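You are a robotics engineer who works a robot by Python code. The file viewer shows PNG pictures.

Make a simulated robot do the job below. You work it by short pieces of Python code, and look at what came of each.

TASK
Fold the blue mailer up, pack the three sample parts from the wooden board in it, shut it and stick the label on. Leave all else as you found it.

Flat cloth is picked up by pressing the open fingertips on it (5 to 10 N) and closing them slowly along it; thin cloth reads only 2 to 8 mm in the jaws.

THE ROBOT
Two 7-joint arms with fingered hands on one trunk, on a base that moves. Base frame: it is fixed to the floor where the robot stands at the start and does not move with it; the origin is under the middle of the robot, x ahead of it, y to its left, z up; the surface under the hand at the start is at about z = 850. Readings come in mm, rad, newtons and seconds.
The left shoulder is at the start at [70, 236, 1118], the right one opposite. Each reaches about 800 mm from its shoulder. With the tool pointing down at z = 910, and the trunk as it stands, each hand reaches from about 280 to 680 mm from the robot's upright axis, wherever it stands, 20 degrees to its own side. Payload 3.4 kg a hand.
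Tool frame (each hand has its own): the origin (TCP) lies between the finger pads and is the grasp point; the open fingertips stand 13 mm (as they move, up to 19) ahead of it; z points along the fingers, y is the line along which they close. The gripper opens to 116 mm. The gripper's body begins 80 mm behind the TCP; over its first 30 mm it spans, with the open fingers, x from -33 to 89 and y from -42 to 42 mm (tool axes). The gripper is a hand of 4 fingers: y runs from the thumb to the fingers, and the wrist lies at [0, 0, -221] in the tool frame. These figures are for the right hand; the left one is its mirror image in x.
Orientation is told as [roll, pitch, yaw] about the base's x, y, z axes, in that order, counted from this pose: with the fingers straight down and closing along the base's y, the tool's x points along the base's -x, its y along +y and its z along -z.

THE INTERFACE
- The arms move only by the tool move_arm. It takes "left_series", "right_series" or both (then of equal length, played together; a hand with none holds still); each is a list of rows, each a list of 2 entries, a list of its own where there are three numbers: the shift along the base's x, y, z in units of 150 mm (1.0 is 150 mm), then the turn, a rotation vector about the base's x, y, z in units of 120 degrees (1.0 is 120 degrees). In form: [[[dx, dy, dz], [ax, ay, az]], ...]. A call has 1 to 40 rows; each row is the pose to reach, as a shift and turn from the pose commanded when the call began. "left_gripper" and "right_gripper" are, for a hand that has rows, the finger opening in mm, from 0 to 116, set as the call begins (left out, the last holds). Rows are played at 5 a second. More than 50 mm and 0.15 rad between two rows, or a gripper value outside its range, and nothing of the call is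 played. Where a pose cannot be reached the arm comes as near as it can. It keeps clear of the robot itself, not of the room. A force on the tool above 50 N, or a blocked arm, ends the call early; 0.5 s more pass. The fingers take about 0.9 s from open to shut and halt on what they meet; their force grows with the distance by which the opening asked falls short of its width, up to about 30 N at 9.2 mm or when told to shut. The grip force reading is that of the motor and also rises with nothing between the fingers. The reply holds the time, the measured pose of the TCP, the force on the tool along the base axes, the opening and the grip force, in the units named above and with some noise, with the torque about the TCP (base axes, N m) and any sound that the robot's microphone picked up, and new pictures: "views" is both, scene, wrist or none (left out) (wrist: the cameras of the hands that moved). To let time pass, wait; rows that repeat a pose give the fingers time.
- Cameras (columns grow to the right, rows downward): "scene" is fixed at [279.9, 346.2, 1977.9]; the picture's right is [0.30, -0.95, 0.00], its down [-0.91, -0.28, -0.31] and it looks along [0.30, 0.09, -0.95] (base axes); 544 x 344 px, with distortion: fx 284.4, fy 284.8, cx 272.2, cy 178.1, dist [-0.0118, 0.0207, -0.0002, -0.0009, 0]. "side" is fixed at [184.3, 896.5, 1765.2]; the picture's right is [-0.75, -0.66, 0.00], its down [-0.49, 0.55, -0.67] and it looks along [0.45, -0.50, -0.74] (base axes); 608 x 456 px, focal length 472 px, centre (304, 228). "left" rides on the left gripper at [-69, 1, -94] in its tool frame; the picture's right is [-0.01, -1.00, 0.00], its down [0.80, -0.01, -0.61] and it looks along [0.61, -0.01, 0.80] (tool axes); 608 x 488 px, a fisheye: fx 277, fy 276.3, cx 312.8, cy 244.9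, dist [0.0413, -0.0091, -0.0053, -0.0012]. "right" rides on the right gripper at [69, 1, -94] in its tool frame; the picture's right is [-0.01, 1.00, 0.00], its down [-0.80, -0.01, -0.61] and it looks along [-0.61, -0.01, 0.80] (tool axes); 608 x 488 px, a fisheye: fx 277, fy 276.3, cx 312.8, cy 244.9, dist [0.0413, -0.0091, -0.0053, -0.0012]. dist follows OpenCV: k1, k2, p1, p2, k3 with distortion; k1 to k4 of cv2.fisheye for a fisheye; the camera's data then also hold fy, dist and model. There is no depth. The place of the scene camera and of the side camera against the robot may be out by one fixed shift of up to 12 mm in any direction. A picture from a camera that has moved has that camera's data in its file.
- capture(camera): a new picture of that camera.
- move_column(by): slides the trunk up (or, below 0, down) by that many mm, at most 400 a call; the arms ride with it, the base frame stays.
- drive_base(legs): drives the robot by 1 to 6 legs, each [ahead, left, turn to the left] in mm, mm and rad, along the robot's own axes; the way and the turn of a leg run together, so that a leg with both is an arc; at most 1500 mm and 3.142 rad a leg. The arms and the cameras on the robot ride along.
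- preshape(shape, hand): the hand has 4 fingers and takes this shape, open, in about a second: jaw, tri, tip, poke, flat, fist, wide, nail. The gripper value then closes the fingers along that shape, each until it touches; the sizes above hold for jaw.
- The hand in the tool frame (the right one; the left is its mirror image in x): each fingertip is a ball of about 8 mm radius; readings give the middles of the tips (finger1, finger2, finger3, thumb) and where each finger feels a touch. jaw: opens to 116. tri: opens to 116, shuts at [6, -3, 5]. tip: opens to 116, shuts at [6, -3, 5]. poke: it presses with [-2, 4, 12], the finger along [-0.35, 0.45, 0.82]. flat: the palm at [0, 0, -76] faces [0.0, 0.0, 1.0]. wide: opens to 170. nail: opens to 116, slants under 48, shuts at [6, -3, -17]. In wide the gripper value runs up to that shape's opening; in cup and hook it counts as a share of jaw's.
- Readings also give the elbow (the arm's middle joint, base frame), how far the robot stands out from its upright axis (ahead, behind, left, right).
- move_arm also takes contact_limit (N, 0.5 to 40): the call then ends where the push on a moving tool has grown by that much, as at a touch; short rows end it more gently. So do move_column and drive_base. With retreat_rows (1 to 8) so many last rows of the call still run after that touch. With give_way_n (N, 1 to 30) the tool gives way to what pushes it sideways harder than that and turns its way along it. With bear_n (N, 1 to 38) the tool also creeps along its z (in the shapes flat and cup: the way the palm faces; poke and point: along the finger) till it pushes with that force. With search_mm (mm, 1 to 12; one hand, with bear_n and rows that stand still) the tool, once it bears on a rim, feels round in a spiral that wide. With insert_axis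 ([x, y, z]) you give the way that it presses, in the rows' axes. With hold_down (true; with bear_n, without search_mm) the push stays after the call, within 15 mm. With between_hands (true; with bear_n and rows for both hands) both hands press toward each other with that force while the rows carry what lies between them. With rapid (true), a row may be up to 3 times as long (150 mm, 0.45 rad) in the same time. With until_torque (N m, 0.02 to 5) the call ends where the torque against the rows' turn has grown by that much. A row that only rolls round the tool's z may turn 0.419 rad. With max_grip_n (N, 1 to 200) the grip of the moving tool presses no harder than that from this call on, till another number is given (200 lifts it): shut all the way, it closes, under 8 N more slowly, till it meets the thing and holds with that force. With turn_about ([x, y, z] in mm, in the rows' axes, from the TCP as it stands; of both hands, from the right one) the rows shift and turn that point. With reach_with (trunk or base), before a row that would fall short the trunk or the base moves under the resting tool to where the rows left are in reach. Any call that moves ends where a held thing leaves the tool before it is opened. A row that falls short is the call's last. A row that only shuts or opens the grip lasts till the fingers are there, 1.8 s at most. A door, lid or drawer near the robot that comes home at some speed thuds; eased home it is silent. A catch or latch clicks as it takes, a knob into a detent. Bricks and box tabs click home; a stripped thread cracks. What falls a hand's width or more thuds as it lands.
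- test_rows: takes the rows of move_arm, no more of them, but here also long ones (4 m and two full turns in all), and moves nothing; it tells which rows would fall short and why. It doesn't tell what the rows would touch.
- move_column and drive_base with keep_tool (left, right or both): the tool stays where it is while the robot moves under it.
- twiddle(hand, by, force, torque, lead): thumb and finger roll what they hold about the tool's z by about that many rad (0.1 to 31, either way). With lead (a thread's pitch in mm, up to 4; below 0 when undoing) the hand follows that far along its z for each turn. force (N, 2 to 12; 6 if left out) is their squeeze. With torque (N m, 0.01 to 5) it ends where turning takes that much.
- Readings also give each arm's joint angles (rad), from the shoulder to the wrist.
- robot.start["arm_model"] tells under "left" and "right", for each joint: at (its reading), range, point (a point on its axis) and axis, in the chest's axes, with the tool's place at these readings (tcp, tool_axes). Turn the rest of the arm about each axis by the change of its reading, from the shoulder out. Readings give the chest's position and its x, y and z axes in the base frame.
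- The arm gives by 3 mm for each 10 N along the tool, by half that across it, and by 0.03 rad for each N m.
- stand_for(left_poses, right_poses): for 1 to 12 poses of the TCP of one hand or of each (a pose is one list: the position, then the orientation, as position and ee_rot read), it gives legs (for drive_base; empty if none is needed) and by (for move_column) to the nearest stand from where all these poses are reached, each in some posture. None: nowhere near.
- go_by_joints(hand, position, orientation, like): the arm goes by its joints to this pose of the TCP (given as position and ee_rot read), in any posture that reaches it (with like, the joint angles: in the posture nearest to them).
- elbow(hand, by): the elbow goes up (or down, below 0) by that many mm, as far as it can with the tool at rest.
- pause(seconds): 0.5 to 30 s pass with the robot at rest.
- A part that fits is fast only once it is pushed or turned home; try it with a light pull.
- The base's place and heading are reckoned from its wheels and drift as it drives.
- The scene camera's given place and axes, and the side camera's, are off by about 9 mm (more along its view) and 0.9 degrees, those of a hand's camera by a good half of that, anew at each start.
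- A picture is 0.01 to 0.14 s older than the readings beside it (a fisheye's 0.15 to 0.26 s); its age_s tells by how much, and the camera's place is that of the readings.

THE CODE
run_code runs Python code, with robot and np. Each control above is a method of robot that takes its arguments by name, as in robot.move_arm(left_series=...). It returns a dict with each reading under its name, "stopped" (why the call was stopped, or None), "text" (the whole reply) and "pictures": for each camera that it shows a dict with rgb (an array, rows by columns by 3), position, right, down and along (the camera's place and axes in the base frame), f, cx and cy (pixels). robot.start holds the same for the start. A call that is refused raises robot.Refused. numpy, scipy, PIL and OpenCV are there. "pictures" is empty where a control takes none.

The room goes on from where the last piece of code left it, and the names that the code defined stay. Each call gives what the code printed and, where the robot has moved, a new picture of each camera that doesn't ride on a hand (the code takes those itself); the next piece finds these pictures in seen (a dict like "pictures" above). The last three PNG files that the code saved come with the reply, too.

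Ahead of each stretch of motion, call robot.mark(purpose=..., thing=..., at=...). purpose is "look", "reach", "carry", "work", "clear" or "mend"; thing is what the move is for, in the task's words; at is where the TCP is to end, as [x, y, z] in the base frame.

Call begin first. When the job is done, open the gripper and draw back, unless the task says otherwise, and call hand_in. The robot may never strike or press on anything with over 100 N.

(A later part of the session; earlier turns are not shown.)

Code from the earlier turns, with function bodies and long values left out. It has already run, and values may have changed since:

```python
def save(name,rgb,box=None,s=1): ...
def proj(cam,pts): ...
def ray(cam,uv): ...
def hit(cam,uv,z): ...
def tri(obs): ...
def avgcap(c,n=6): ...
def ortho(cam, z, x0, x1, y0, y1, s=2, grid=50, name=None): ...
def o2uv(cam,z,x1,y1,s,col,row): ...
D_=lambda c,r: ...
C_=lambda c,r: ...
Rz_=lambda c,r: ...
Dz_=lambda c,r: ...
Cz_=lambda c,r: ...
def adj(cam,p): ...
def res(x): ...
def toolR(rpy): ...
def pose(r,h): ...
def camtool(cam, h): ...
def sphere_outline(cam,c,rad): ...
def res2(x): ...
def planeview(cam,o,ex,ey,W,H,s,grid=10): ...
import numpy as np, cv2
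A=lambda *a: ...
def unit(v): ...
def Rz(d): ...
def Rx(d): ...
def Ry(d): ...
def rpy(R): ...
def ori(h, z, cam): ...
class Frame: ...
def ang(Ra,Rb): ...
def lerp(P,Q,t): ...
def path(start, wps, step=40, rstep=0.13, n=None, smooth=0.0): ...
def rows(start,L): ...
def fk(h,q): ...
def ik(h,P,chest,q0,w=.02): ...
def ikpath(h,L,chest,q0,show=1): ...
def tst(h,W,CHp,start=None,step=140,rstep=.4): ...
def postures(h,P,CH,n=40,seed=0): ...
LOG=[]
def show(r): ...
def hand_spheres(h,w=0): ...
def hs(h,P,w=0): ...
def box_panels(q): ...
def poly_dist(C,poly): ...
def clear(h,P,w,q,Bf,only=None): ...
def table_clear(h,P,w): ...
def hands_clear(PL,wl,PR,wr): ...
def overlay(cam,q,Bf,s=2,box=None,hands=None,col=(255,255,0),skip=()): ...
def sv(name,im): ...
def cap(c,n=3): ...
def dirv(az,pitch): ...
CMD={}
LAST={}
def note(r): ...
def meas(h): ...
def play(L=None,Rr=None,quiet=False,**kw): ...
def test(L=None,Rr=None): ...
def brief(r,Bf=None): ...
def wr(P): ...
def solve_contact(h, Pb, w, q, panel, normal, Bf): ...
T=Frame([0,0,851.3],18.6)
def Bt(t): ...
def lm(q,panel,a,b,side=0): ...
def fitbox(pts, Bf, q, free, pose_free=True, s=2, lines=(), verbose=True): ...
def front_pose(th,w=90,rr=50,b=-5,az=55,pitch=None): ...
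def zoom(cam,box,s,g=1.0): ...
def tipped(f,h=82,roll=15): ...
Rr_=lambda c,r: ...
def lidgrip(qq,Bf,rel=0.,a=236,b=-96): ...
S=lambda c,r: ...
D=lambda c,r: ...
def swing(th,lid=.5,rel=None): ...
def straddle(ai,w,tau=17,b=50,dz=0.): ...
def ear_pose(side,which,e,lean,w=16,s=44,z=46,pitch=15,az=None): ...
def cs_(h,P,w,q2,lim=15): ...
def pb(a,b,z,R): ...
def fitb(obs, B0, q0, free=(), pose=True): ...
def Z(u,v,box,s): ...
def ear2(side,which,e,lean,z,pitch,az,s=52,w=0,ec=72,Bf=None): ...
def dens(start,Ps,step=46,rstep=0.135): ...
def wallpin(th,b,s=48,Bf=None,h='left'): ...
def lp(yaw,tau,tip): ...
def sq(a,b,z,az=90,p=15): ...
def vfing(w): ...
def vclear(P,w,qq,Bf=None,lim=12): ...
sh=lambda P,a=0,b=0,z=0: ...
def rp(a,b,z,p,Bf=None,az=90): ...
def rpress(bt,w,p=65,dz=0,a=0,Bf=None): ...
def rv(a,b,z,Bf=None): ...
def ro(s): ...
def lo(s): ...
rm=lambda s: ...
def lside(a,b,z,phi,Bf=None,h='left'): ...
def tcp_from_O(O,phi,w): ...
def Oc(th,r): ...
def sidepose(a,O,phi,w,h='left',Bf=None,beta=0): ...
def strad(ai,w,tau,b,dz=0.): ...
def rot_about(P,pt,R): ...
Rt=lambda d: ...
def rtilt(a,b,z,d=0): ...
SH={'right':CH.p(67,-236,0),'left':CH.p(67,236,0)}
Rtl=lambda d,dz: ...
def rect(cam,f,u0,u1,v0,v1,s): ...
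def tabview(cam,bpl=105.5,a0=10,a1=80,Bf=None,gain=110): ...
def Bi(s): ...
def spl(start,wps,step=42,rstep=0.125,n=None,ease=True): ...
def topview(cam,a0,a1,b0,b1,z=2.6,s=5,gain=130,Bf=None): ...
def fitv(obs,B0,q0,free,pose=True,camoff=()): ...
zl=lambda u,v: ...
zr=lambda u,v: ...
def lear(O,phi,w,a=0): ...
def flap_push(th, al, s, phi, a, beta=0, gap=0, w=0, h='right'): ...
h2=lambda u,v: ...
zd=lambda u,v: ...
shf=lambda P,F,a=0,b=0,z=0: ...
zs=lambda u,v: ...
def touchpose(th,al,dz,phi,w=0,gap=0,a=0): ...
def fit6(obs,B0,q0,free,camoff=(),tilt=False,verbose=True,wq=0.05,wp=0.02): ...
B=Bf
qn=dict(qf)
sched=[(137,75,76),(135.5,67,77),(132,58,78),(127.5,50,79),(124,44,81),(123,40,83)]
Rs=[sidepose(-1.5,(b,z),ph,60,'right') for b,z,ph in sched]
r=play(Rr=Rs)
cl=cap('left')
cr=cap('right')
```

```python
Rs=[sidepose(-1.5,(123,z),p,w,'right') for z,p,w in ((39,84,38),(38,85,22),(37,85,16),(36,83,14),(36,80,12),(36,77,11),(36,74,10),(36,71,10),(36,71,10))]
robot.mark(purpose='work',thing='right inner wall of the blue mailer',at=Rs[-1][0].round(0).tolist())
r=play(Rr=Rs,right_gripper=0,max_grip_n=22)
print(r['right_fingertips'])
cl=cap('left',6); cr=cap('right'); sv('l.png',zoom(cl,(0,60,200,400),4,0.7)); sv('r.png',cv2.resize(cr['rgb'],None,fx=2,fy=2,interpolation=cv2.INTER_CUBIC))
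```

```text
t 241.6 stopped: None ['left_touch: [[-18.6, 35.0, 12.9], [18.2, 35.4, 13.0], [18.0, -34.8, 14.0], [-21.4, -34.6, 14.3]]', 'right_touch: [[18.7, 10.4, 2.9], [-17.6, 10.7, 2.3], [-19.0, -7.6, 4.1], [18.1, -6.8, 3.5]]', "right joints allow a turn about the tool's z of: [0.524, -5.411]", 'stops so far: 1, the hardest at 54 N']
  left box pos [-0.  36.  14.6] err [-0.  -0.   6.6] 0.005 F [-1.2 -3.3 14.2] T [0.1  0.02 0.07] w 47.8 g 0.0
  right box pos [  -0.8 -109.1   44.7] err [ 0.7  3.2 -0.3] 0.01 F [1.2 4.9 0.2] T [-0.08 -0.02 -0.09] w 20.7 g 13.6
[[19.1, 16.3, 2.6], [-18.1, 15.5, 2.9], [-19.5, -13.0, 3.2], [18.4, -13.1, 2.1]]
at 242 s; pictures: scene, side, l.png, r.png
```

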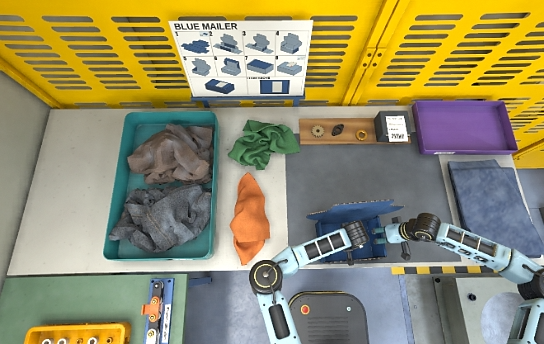

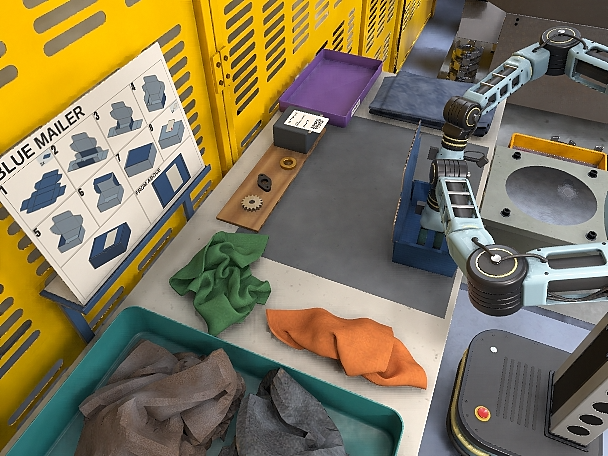

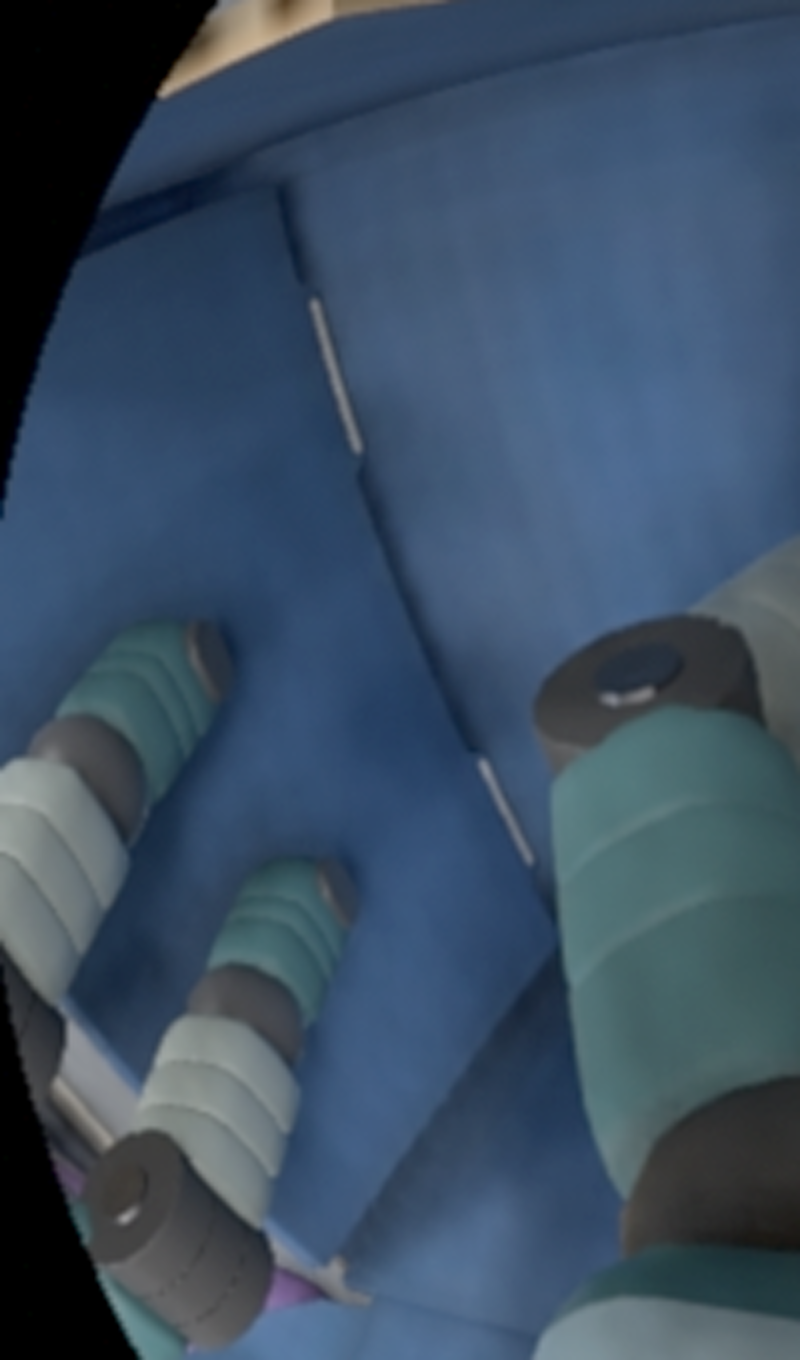

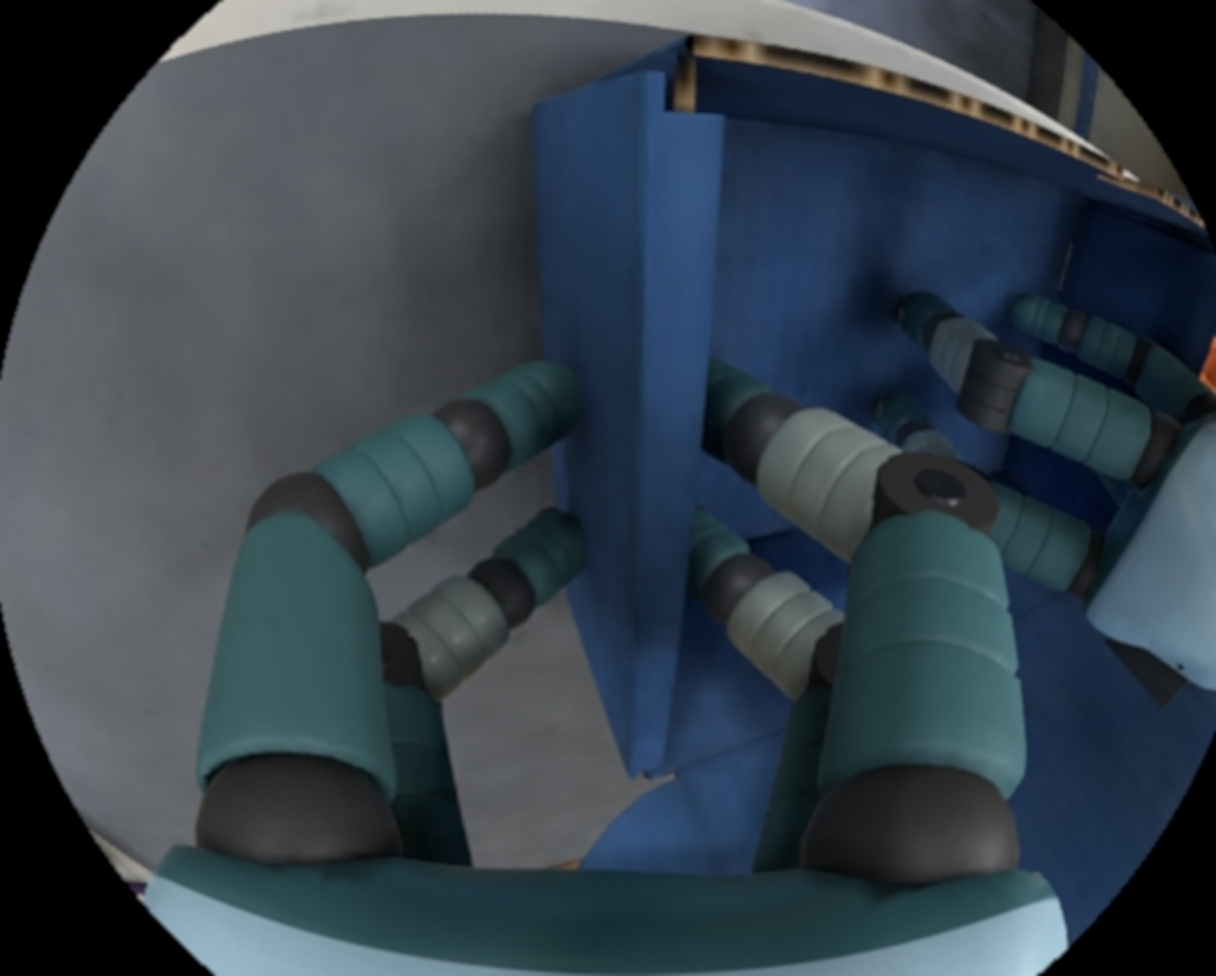

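```python
Rs=[sidepose(-1.5,(122.5,36),p,10,'right') for p in (71,71,69,67,65,63,63,63)]
print(cs_('right',Rs[-1],10,dict(qn,sR=90,iR=90),8))
robot.mark(purpose='work',thing='right inner wall of the blue mailer',at=Rs[-1][0].round(0).tolist())
r=play(Rr=Rs,right_gripper=0,max_grip_n=32)
print(r['right_fingertips'])
cl=cap('left',6); cr=cap('right'); sv('l.png',zoom(cl,(0,60,200,400),4,0.7)); sv('r.png',cv2.resize(cr['rgb'],None,fx=2,fy=2,interpolation=cv2.INTER_CUBIC))
```

```text
{'eFR': (-7.2, 5), 'eBR': (-6.1, 5), 'oR': (-4.8, 5), 'sR': (-5.3, 4), 'iR': (-9.3, 5)}
t 243.9 stopped: None ['left_mean force: [-0.86, -0.88, 15.73]', 'left_touch: [[-17.7, 34.8, 13.3], [20.0, 36.0, 13.2], [18.9, -35.9, 14.5], [-17.4, -34.6, 13.8]]', 'right_mean force: [-0.79, 2.86, -0.49]', 'right_touch: [[18.4, 6.0, 0.0], [-18.9, 6.1, 0.7], [-18.9, -5.9, 3.5], [17.2, -5.0, 3.0]]', "right joints allow a turn about the tool's z of: [0.698, -5.236]", 'stops so far: 1, the hardest at 54 N']
  left box pos [-0.  38.1 16.3] err [-0.   2.1  8.3] 0.006 F [-1.1 -0.5 14.1] T [ 0.07  0.11 -0.02] w 48.8 g 0.1
  right box pos [  -0.5 -111.4   44.3] err [ 1.   1.8 -2.1] 0.013 F [ 0.5  2.4 -0.7] T [-0.26  0.03 -0.12] w 18.3 g 29.8
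[[19.7, 11.7, 2.1], [-18.6, 10.5, 2.8], [-18.7, -10.7, 0.8], [18.9, -9.1, 1.5]]
at 244 s; pictures: scene, side, l.png, r.png
```

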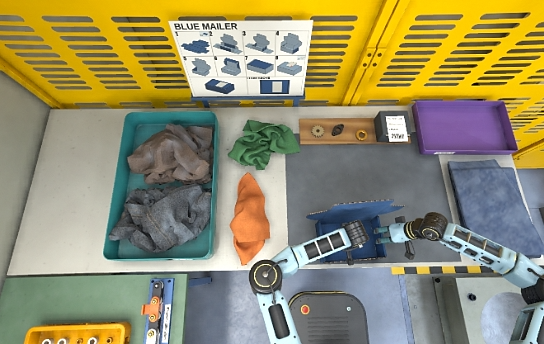

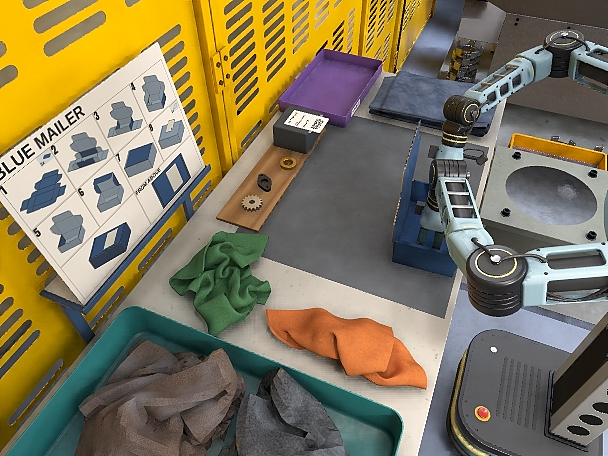

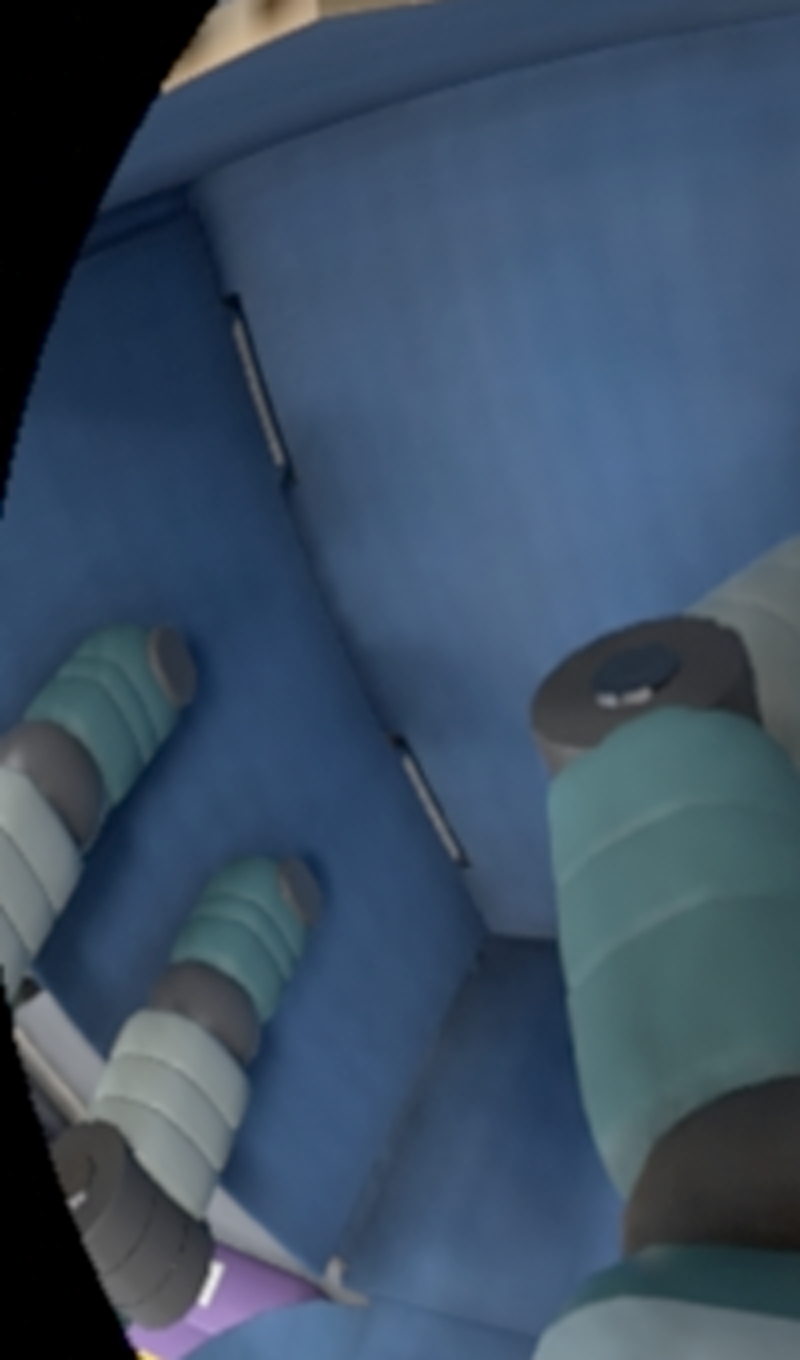

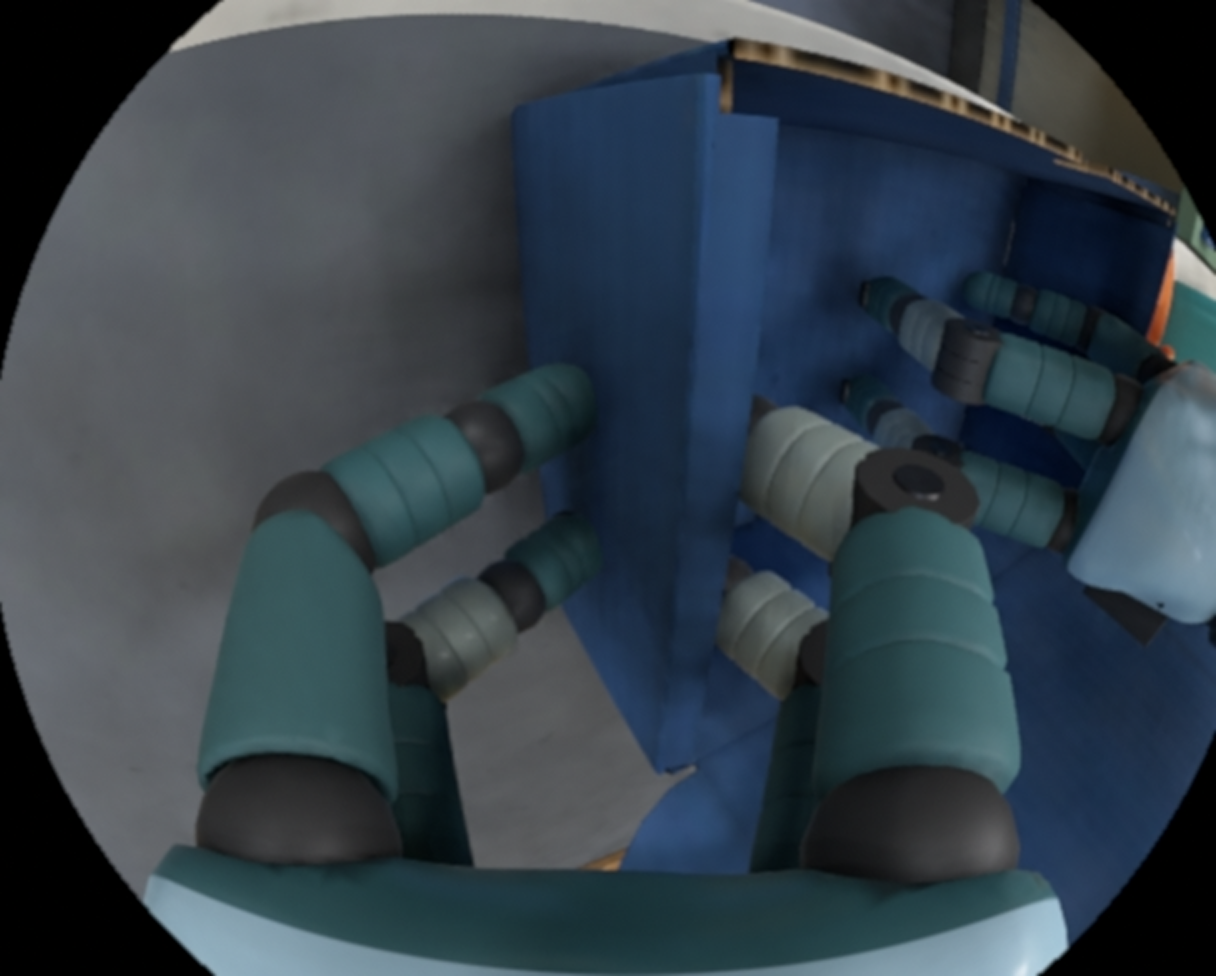

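```python
Rs=[sidepose(-1.5,(122.5,z),p,10,'right') for p,z in ((66,35),(70,34),(74,33),(78,32),(82,31),(86,30),(88,29),(88,29))]
test(Rr=Rs)
robot.mark(purpose='work',thing='right inner wall tabs of the blue mailer',at=Rs[-1][0].round(0).tolist())
r=play(Rr=Rs)
cl=cap('left',6); cr=cap('right'); sv('l.png',zoom(cl,(0,60,200,400),4,0.7))
```

```text
8 rows: every row is in reach
t 246.1 stopped: None ['left_touch: [[-19.4, 33.9, 13.4], [18.1, 34.6, 12.9], [17.2, -33.5, 12.3], [-18.9, -31.9, 12.9]]', 'right_touch: [[19.0, 3.2, -0.3], [-18.5, 3.4, 0.0], [-18.5, -7.4, 1.4], [17.6, -6.3, 1.6]]', "right joints allow a turn about the tool's z of: [0.349, -5.585]", 'stops so far: 1, the hardest at 54 N']
  left box pos [-0.3 37.1 14.2] err [-0.3  1.1  6.2] 0.005 F [ 1.  -0.4 13.8] T [-0.06  0.1   0.08] w 46.2 g 0.0
  right box pos [  -3.8 -108.5   43.1] err [-2.3  1.2  8.6] 0.005 F [ 1.4 -1.4 17.4] T [ 0.01  0.03 -0.08] w 19.4 g 30.5
at 246 s; pictures: scene, side, l.png
```

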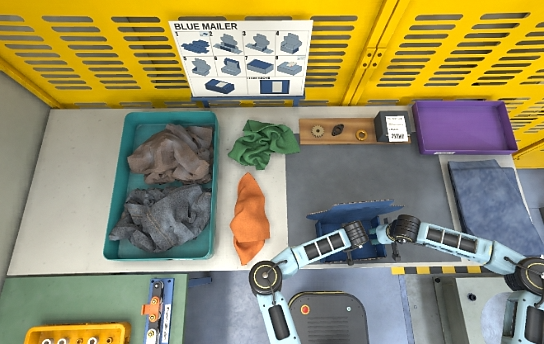

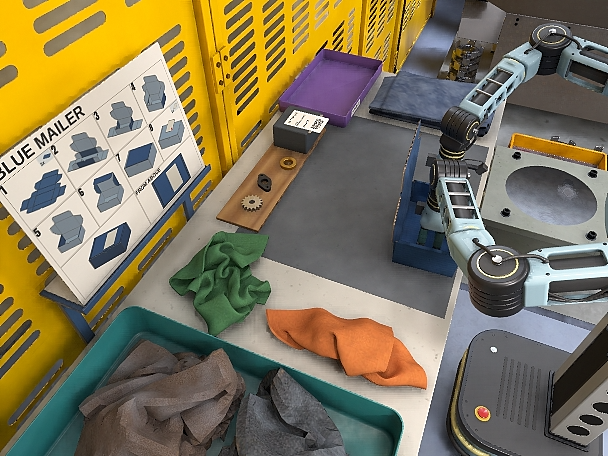

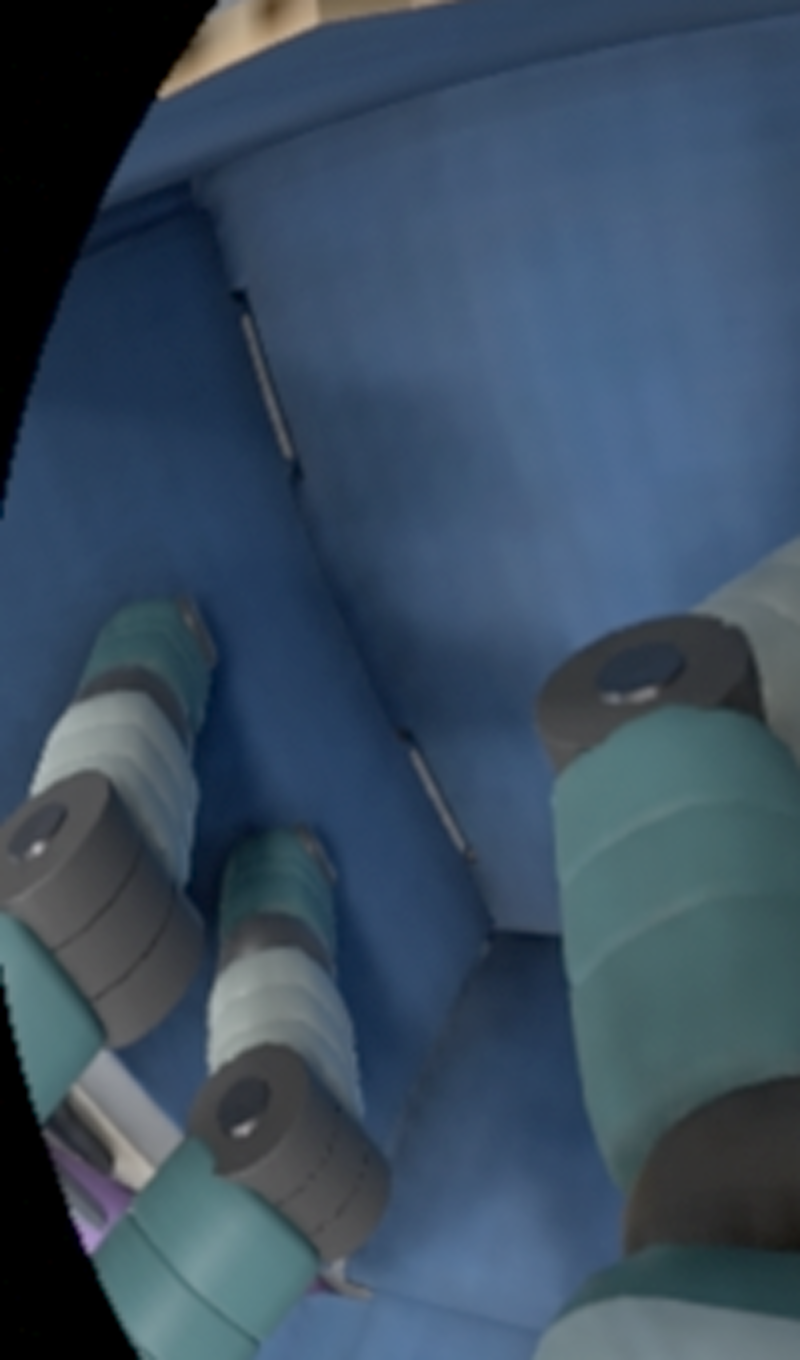

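```python
Rs=[sidepose(-1.5,(122.5,z),86,10,'right') for z in (31,29,26,23,20,18,18,18)]
robot.mark(purpose='work',thing='right inner wall tabs of the blue mailer',at=Rs[-1][0].round(0).tolist())
r=play(Rr=Rs,right_gripper=0,max_grip_n=10)
cl=cap('left',6); cr=cap('right'); sv('l.png',zoom(cl,(0,60,200,400),4,0.7))
```

```text
t 248.3 stopped: None ['left_mean force: [-0.21, 0.52, 13.12]', 'left_touch: [[-17.8, 26.2, 12.6], [19.9, 23.4, 12.0], -, [-20.0, -32.4, 13.3]]', 'right_mean force: [2.31, -2.29, 10.85]', 'right_touch: [[19.2, 2.7, 0.9], [-18.7, 3.0, 1.1], [-19.6, -7.3, 2.6], [18.1, -6.1, 1.2]]', "right joints allow a turn about the tool's z of: [0.349, -5.585]", 'heard: click, click', 'stops so far: 1, the hardest at 54 N']
  left box pos [-1.  39.8 14.9] err [-1.   3.8  6.9] 0.01 F [ 0.5  3.4 12.7] T [ 0.32  0.24 -0.1 ] w 40.8 g 3.9
  right box pos [  -2.2 -107.2   28.1] err [-0.7  2.7  4.2] 0.006 F [ 0.9 -2.9 10. ] T [-0.05 -0.09 -0.07] w 19.4 g 9.8
at 248 s; pictures: scene, side, l.png
```

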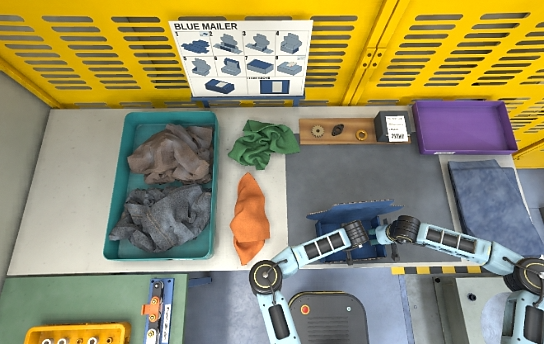

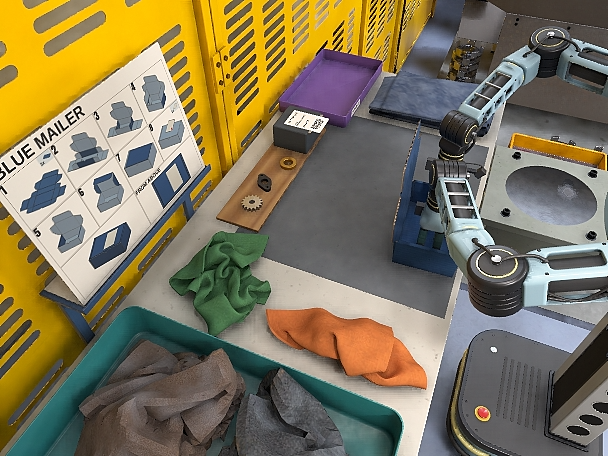

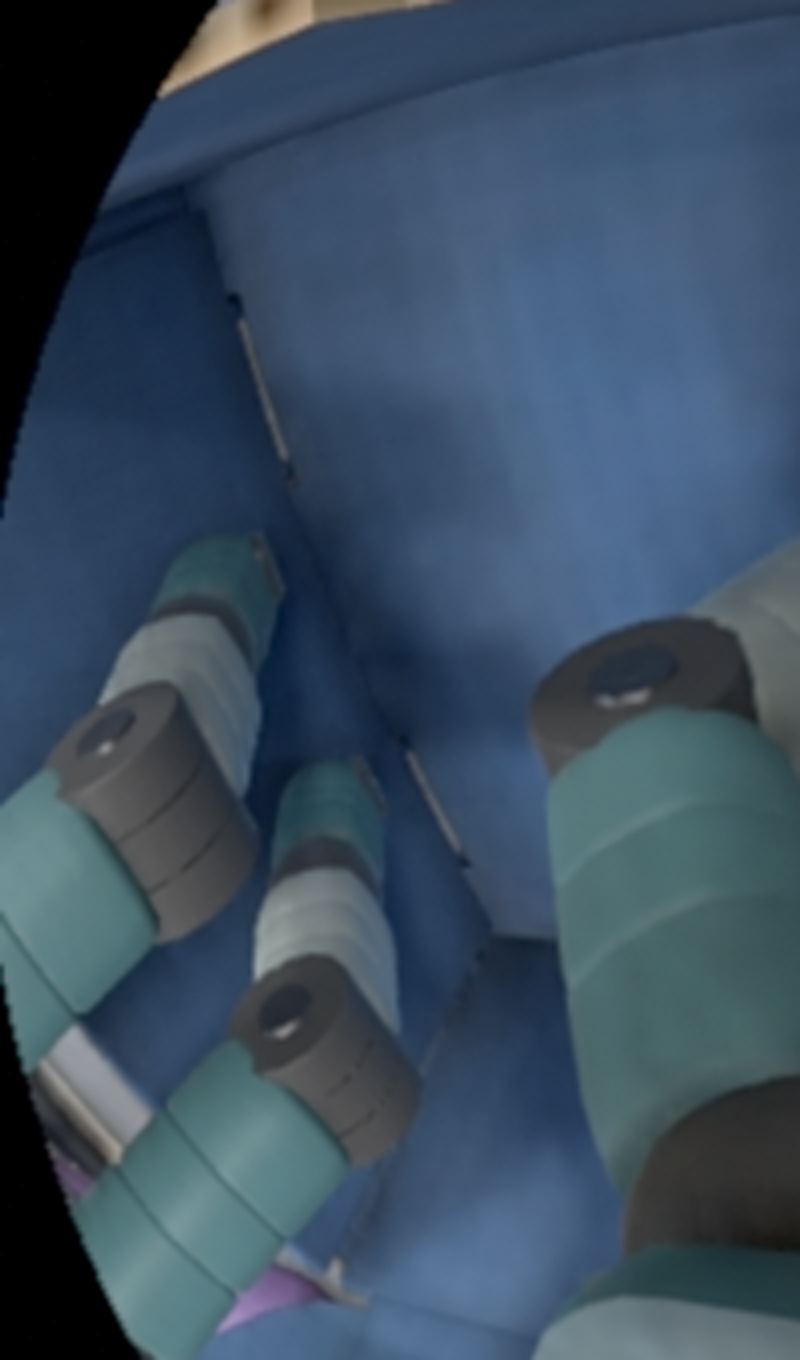

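```python
qn=dict(qn,oR=90,sR=90,iR=90,eFR=90,eBR=90,F=88,B=87)
cs=cap('side',10); csn=cap('scene',10)
sv('n.png',zoom(csn,(220,95,440,185),6,0.9)); sv('s.png',zoom(cs,(160,90,350,340),5,0.9)); sv('z1.png',zoom(cs,(430,260,608,456),5,0.7))
print(sorted(set((round(float(T.inv([*l['robot x, y, heading'][:2],0])[0])),round(float(T.inv([*l['robot x, y, heading'][:2],0])[1]))) for l in LOG if 'robot x, y, heading' in l)))
print(SH, {h:T.inv(SH[h]).round(0) for h in SH}); print(robot.start['text'][-900:])
```

```text
[(14, -84), (36, -86), (37, -86), (126, -82), (126, -81)]
{'right': array([ 194.939, -273.006, 1193.4  ]), 'left': array([  46.016,  174.885, 1193.4  ])} {'right': array([  98., -321.,  342.]), 'left': array([ 99., 151., 342.])}
th: 115.9
left_grip_force: 0.1
left_shape: jaw
left_fingertips: [[-19.2, 65.6, 5.4], [18.9, 66.2, 5.1], [18.7, -66.1, 4.6], [-18.7, -66.6, 5.4]]
left_joint angles: [-0.147, 1.963, 0.368, 2.103, -1.133, 1.543, -0.942]
left_elbow: [114.3, 484.0, 1227.2]
right_position: [471.6, 47.4, 989.3]
right_ee_rot: [-0.002, -0.002, -0.001]
right_contact_force: [0.9, -0.1, 0.2]
right_torque: [-0.01, 0.0, 0.0]
right_width: 115.9
right_grip_force: 0.0
right_shape: jaw
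right_fingertips: [[18.8, 66.1, 5.4], [-18.8, 65.8, 5.3], [-19.2, -65.9, 4.7], [19.6, -66.7, 5.0]]
right_joint angles: [1.616, 0.051, -1.321, 1.278, -1.602, 1.824, 2.8]
right_elbow: [342.3, -221.1, 1138.1]
trunk travel left (down, up): [-625.0, 315.0]
robot x, y, heading: [-2.4, -0.3, 0.0]
stands out: [518.0, 263.0, 562.0, 295.0]
chest position: [3.3, 2.2, 1119.0]
chest axes: [[1.0, 0.0, -0.0025], [0.0, 1.0, -0.0015], [0.0025, 0.0015, 1.0]]
at 248 s; pictures: n.png, s.png, z1.png
```

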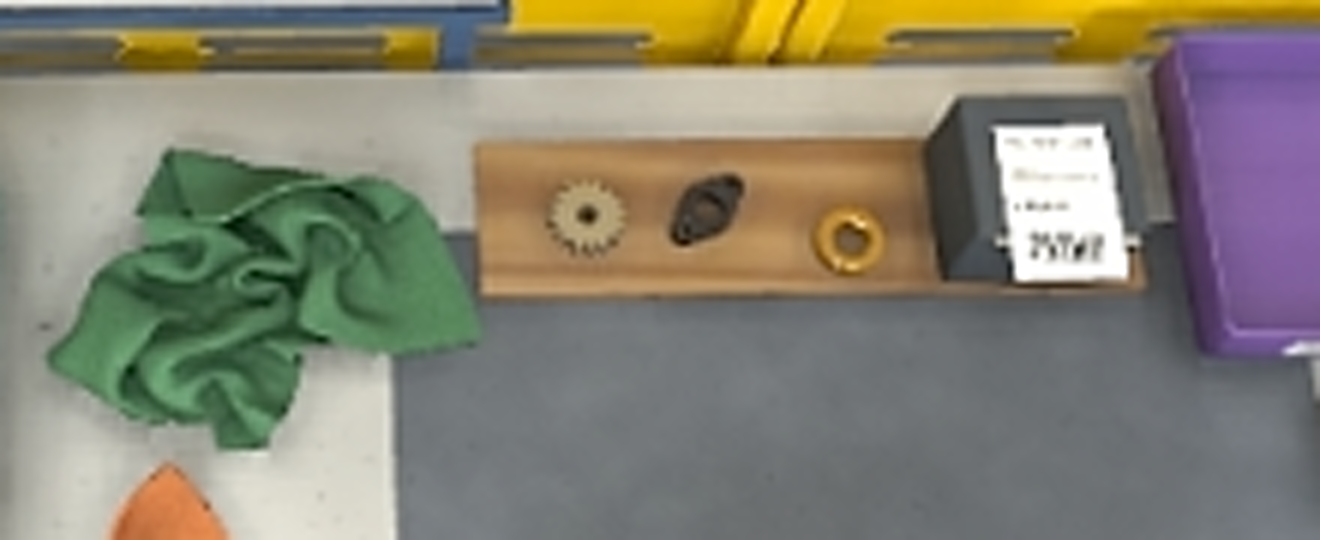

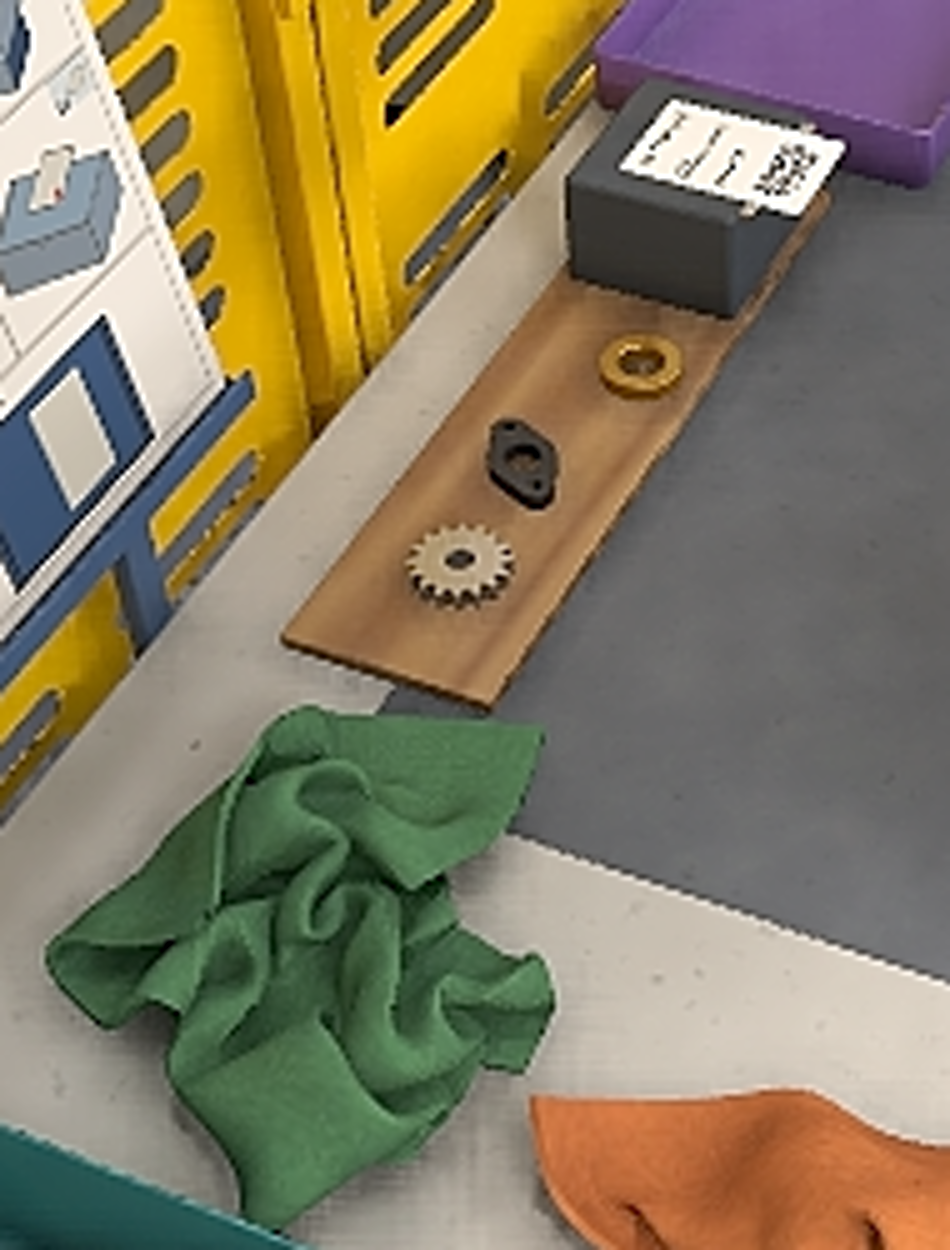

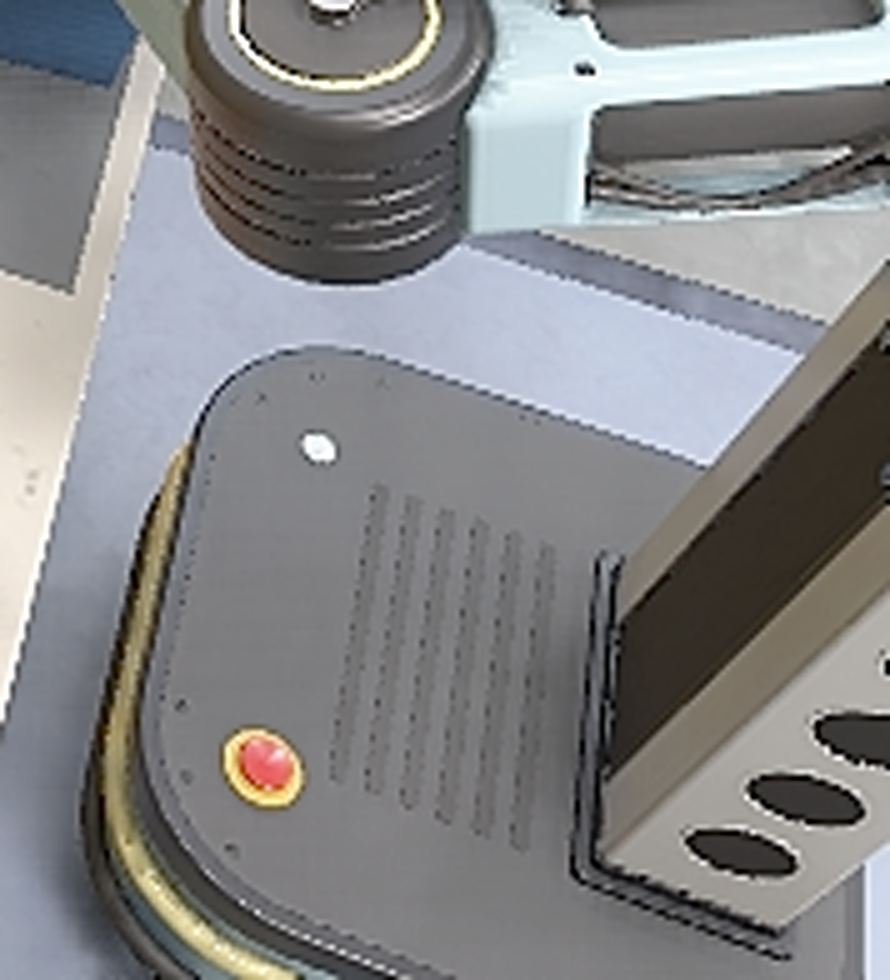

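```python
zn=lambda u,v:(220+(u+.5)/6-.5,95+(v+.5)/6-.5); zsd=lambda u,v:(160+(u+.5)/5-.5,90+(v+.5)/5-.5); zb=lambda u,v:(430+u/5,260+v/5)
pb=tri([(cs,zb(265,770)),(csn,(304.5,310))]); print('button',T.inv(pb[0]).round(0),pb[1])
zb0=pb[0][2]-10
for uv in [(595,862),(620,560),(780,935),(85,800),(185,450)]: print(T.inv(hit(cs,zb(*uv),zb0)).round(0))
PT={}
for k,a_,b_ in [('gear',(587,215),(459,558)),('flange',(708,208),(523,457)),('flN',(682,237),(537,486)),('flF',(737,181),(511,429)),('ring',(849,238),(640,362)),('bdFL',(481,294),(489,706)),('bdBL',(473,143),(281,638)),('bdFR',(1145,290),(830,197)),
  ('lFL',(1015,281),(800,216)),('lFR',(1130,279),(846,143)),('lBL',(993,128),(617,168)),('lBR',(1104,126),(676,99)),('dBL',(958,97),(567,180)),('dBR',(1122,96),(652,81)),('rodL',(998,241),(745,210)),('rodR',(1140,241),(810,126))]:
    p=tri([(csn,zn(*a_)),(cs,zsd(*b_))]); PT[k]=p[0]; print(k,T.inv(p[0]).round(1),np.round(p[1],1))
for uv in [(481,345),(388,352),(268,448),(168,462)]: print('rag',T.inv(hit(csn,zn(*uv),853)).round(0))
for uv in [(270,235),(263,200),(245,266)]: print('orange',T.inv(hit(csn,uv,853)).round(0))
for uv in [(420,153),(447,163),(468,255)]: print('tray/cloth',T.inv(hit(csn,uv,853)).round(0))
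for uv in [(440,66),(1130,63)]: print('table back',T.inv(hit(csn,zn(*uv),851)).round(0))
```

```text
button [ 168.   38. -609.] [1.2277822228981659, 1.2277822228981699]
[ -32.   11. -619.]
[ -33. -207. -619.]
[-139.   12. -619.]
[ 269.   98. -619.]
[ 255. -174. -619.]
gear [950.   15.9  21. ] [1.4 1.4]
flange [956.1 -72.8  17.8] [1.4 1.4]
flN [934.6 -51.5  20. ] [3.6 3.6]
flF [978.3 -97.4  12.5] [0.6 0.6]
ring [ 929.5 -171.8   19.6] [1. 1.]
bdFL [894.5  93.4   6.6] [0.3 0.3]
bdBL [1017.2   93.2    6.2] [1. 1.]
bdFR [ 895.5 -390.3   -0.3] [1.4 1.4]
lFL [ 864.1 -256.2   84.7] [1.3 1.3]
lFR [ 865.6 -334.8   83.8] [1.9 1.9]
lBL [ 981.3 -258.5   83.7] [1.8 1.8]
lBR [ 978.3 -334.3   86.8] [0.2 0.2]
dBL [1005.1 -237.5   83.1] [0.7 0.7]
dBR [1003.7 -353.3   82. ] [0.5 0.5]
rodL [ 895.  -249.3   84.2] [2.1 2.1]
rodR [ 894.8 -348.4   80. ] [1.2 1.2]
rag [857.  95.   2.]
rag [852. 161.   2.]
rag [781. 247.   2.]
rag [772. 316.   2.]
orange [510. 227.   2.]
orange [650. 253.   2.]
orange [397. 323.   2.]
tray/cloth [ 845. -422.    2.]
tray/cloth [ 798. -529.    2.]
tray/cloth [ 421. -530.    2.]
table back [1086.  114.   -0.]
table back [1082. -411.   -0.]
at 248 s; pictures: none, as the robot has not moved
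```

```python
print(LAST['right_elbow'],T.inv(LAST['right_elbow']).round(0),LAST['right_joint angles'],LAST['chest position'],LAST['stands out'])
def tdir(az,pitch=0): 
    return T.R@A(np.cos(np.radians(az))*np.cos(np.radians(pitch)),np.sin(np.radians(az))*np.cos(np.radians(pitch)),-np.sin(np.radians(pitch)))
def vert(h,n,t,z,az): return (T.p(n,t,z),ori(h,A(0,0,-1),tdir(az)))
CHn=Frame(T.p(395,45,1194-851.3),18.5)
o=postures('right',vert('right',950,16,22,-100),CHn,n=12)
print(type(o),len(o)); print(o[:3])
am=robot.start['arm_model']['right']; print(am)
```

```text
[475.4, -306.3, 1196.6] [ 353. -442.  345.] [1.595, 0.562, -1.902, 1.719, -1.569, 1.196, 2.641] [62.1, -68.0, 1198.4] [506.0, 263.0, 386.0, 429.0]
<class 'list'> 6
[(np.float64(0.2878311027599054), array([ 1.036, -0.02 , -0.89 ,  0.943, -2.409,  1.719,  0.877]), array([ 311.549, -209.715, -123.116])), (np.float64(0.3226459632563068), array([ 1.079,  0.012, -0.99 ,  0.943,  0.84 , -1.684, -2.23 ]), array([ 316.285, -216.74 , -114.728])), (np.float64(0.4247649914492906), array([ 1.202,  0.071, -1.248,  0.942,  1.104, -1.582, -2.16 ]), array([ 326.992, -229.928,  -89.93 ]))]
{'at': [1.61565, 0.05009, -1.32174, 1.27758, -1.60239, 1.82317, 2.80003], 'range': [[-1.15192, 2.96706], [-0.40143, 2.56563], [-2.56563, 2.56563], [0.03491, 2.51327], [-2.86234, 2.86234], [-2.00713, 2.00713], [-3.00197, 3.00197]], 'point': [[67.2, -170.8, 0.0], [67.2, -237.7, -0.1], [149.0, -241.9, 3.8], [341.1, -223.7, 20.0], [399.6, -144.6, 43.8], [466.3, 43.6, 96.0], [466.6, 43.7, 41.0]], 'axis': [[0.0, -1.0, -0.0015], [0.0474, 0.0015, -0.9989], [0.9976, -0.0501, 0.0473], [-0.0583, -0.2476, 0.9671], [0.3235, 0.9118, 0.2529], [-0.9421, 0.3353, -0.0035], [0.0044, 0.002, -1.0]], 'slides': [False, False, False, False, False, False, False],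 'tcp': [467.3, 44.1, -125.4], 'tool_axes': [[-1.0, 0.0003, -0.0044], [0.0002, 1.0, 0.002], [0.0044, 0.002, -1.0]]}
at 248 s; pictures: none, as the robot has not moved
```

```python
L_=CMD['left']
PARKL=(T.p(380,235,215),ori('left',tdir(-20,70),tdir(170)))
Ls=spl(L_,[sh(L_,z=50,b=-3),sh(L_,z=108,b=0,a=-8),(T.p(425,110,175),ori('left',tdir(-40,80),tdir(180))),PARKL],step=44)
Rs=[sh(CMD['right'],z=4,b=2)]*len(Ls)
print([cs_('left',P,50,qn,12) for P in Ls]); test(L=Ls,Rr=Rs)
robot.mark(purpose='clear',thing='blue mailer',at=PARKL[0].round(0).tolist())
r=play(L=Ls,Rr=Rs,left_gripper=50,right_gripper=0,max_grip_n=16)
print(r['left_joint angles'],T.inv(r['left_elbow']).round(0),r['stands out'])
cl=cap('left'); cr=cap('right'); sv('l.png',overlay(cl,qn,B,2)); sv('r.png',overlay(cr,qn,B,2))
```

```text
[{'sL': (11.3, 3), 'iL': (10.1, 3)}, {}, {}, {}, {}, {}, {}, {}, {}, {}, {}]
11 rows: every row is in reach
t 251.7 stopped: None ['right_touch: [[18.9, 2.9, 0.3], [-18.7, 2.7, 0.5], [-19.4, -5.9, 2.6], [18.2, -7.3, 2.0]]', "left joints allow a turn about the tool's z of: [5.061, -0.873]", "right joints allow a turn about the tool's z of: [0.349, -5.585]", 'stops so far: 1, the hardest at 54 N']
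  left box pos [-83.6 312.6 214.1] err [-2.6  1.5 -0.9] 0.005 F [-0.4 -0.7  0.5] T [-0.03  0.03  0.01] w 49.0 g 0.0
  right box pos [  -0.8 -103.8   26.9] err [ 0.7  4.  -1. ] 0.005 F [-0.8  0.1  1.8] T [-0.02 -0.    0.  ] w 19.1 g 15.8
[1.478, 1.859, -1.155, 2.494, -1.401, 1.415, 2.073] [ 52. 420. 364.] [507.0, 263.0, 576.0, 425.0]
at 252 s; pictures: scene, side, l.png, r.png
```

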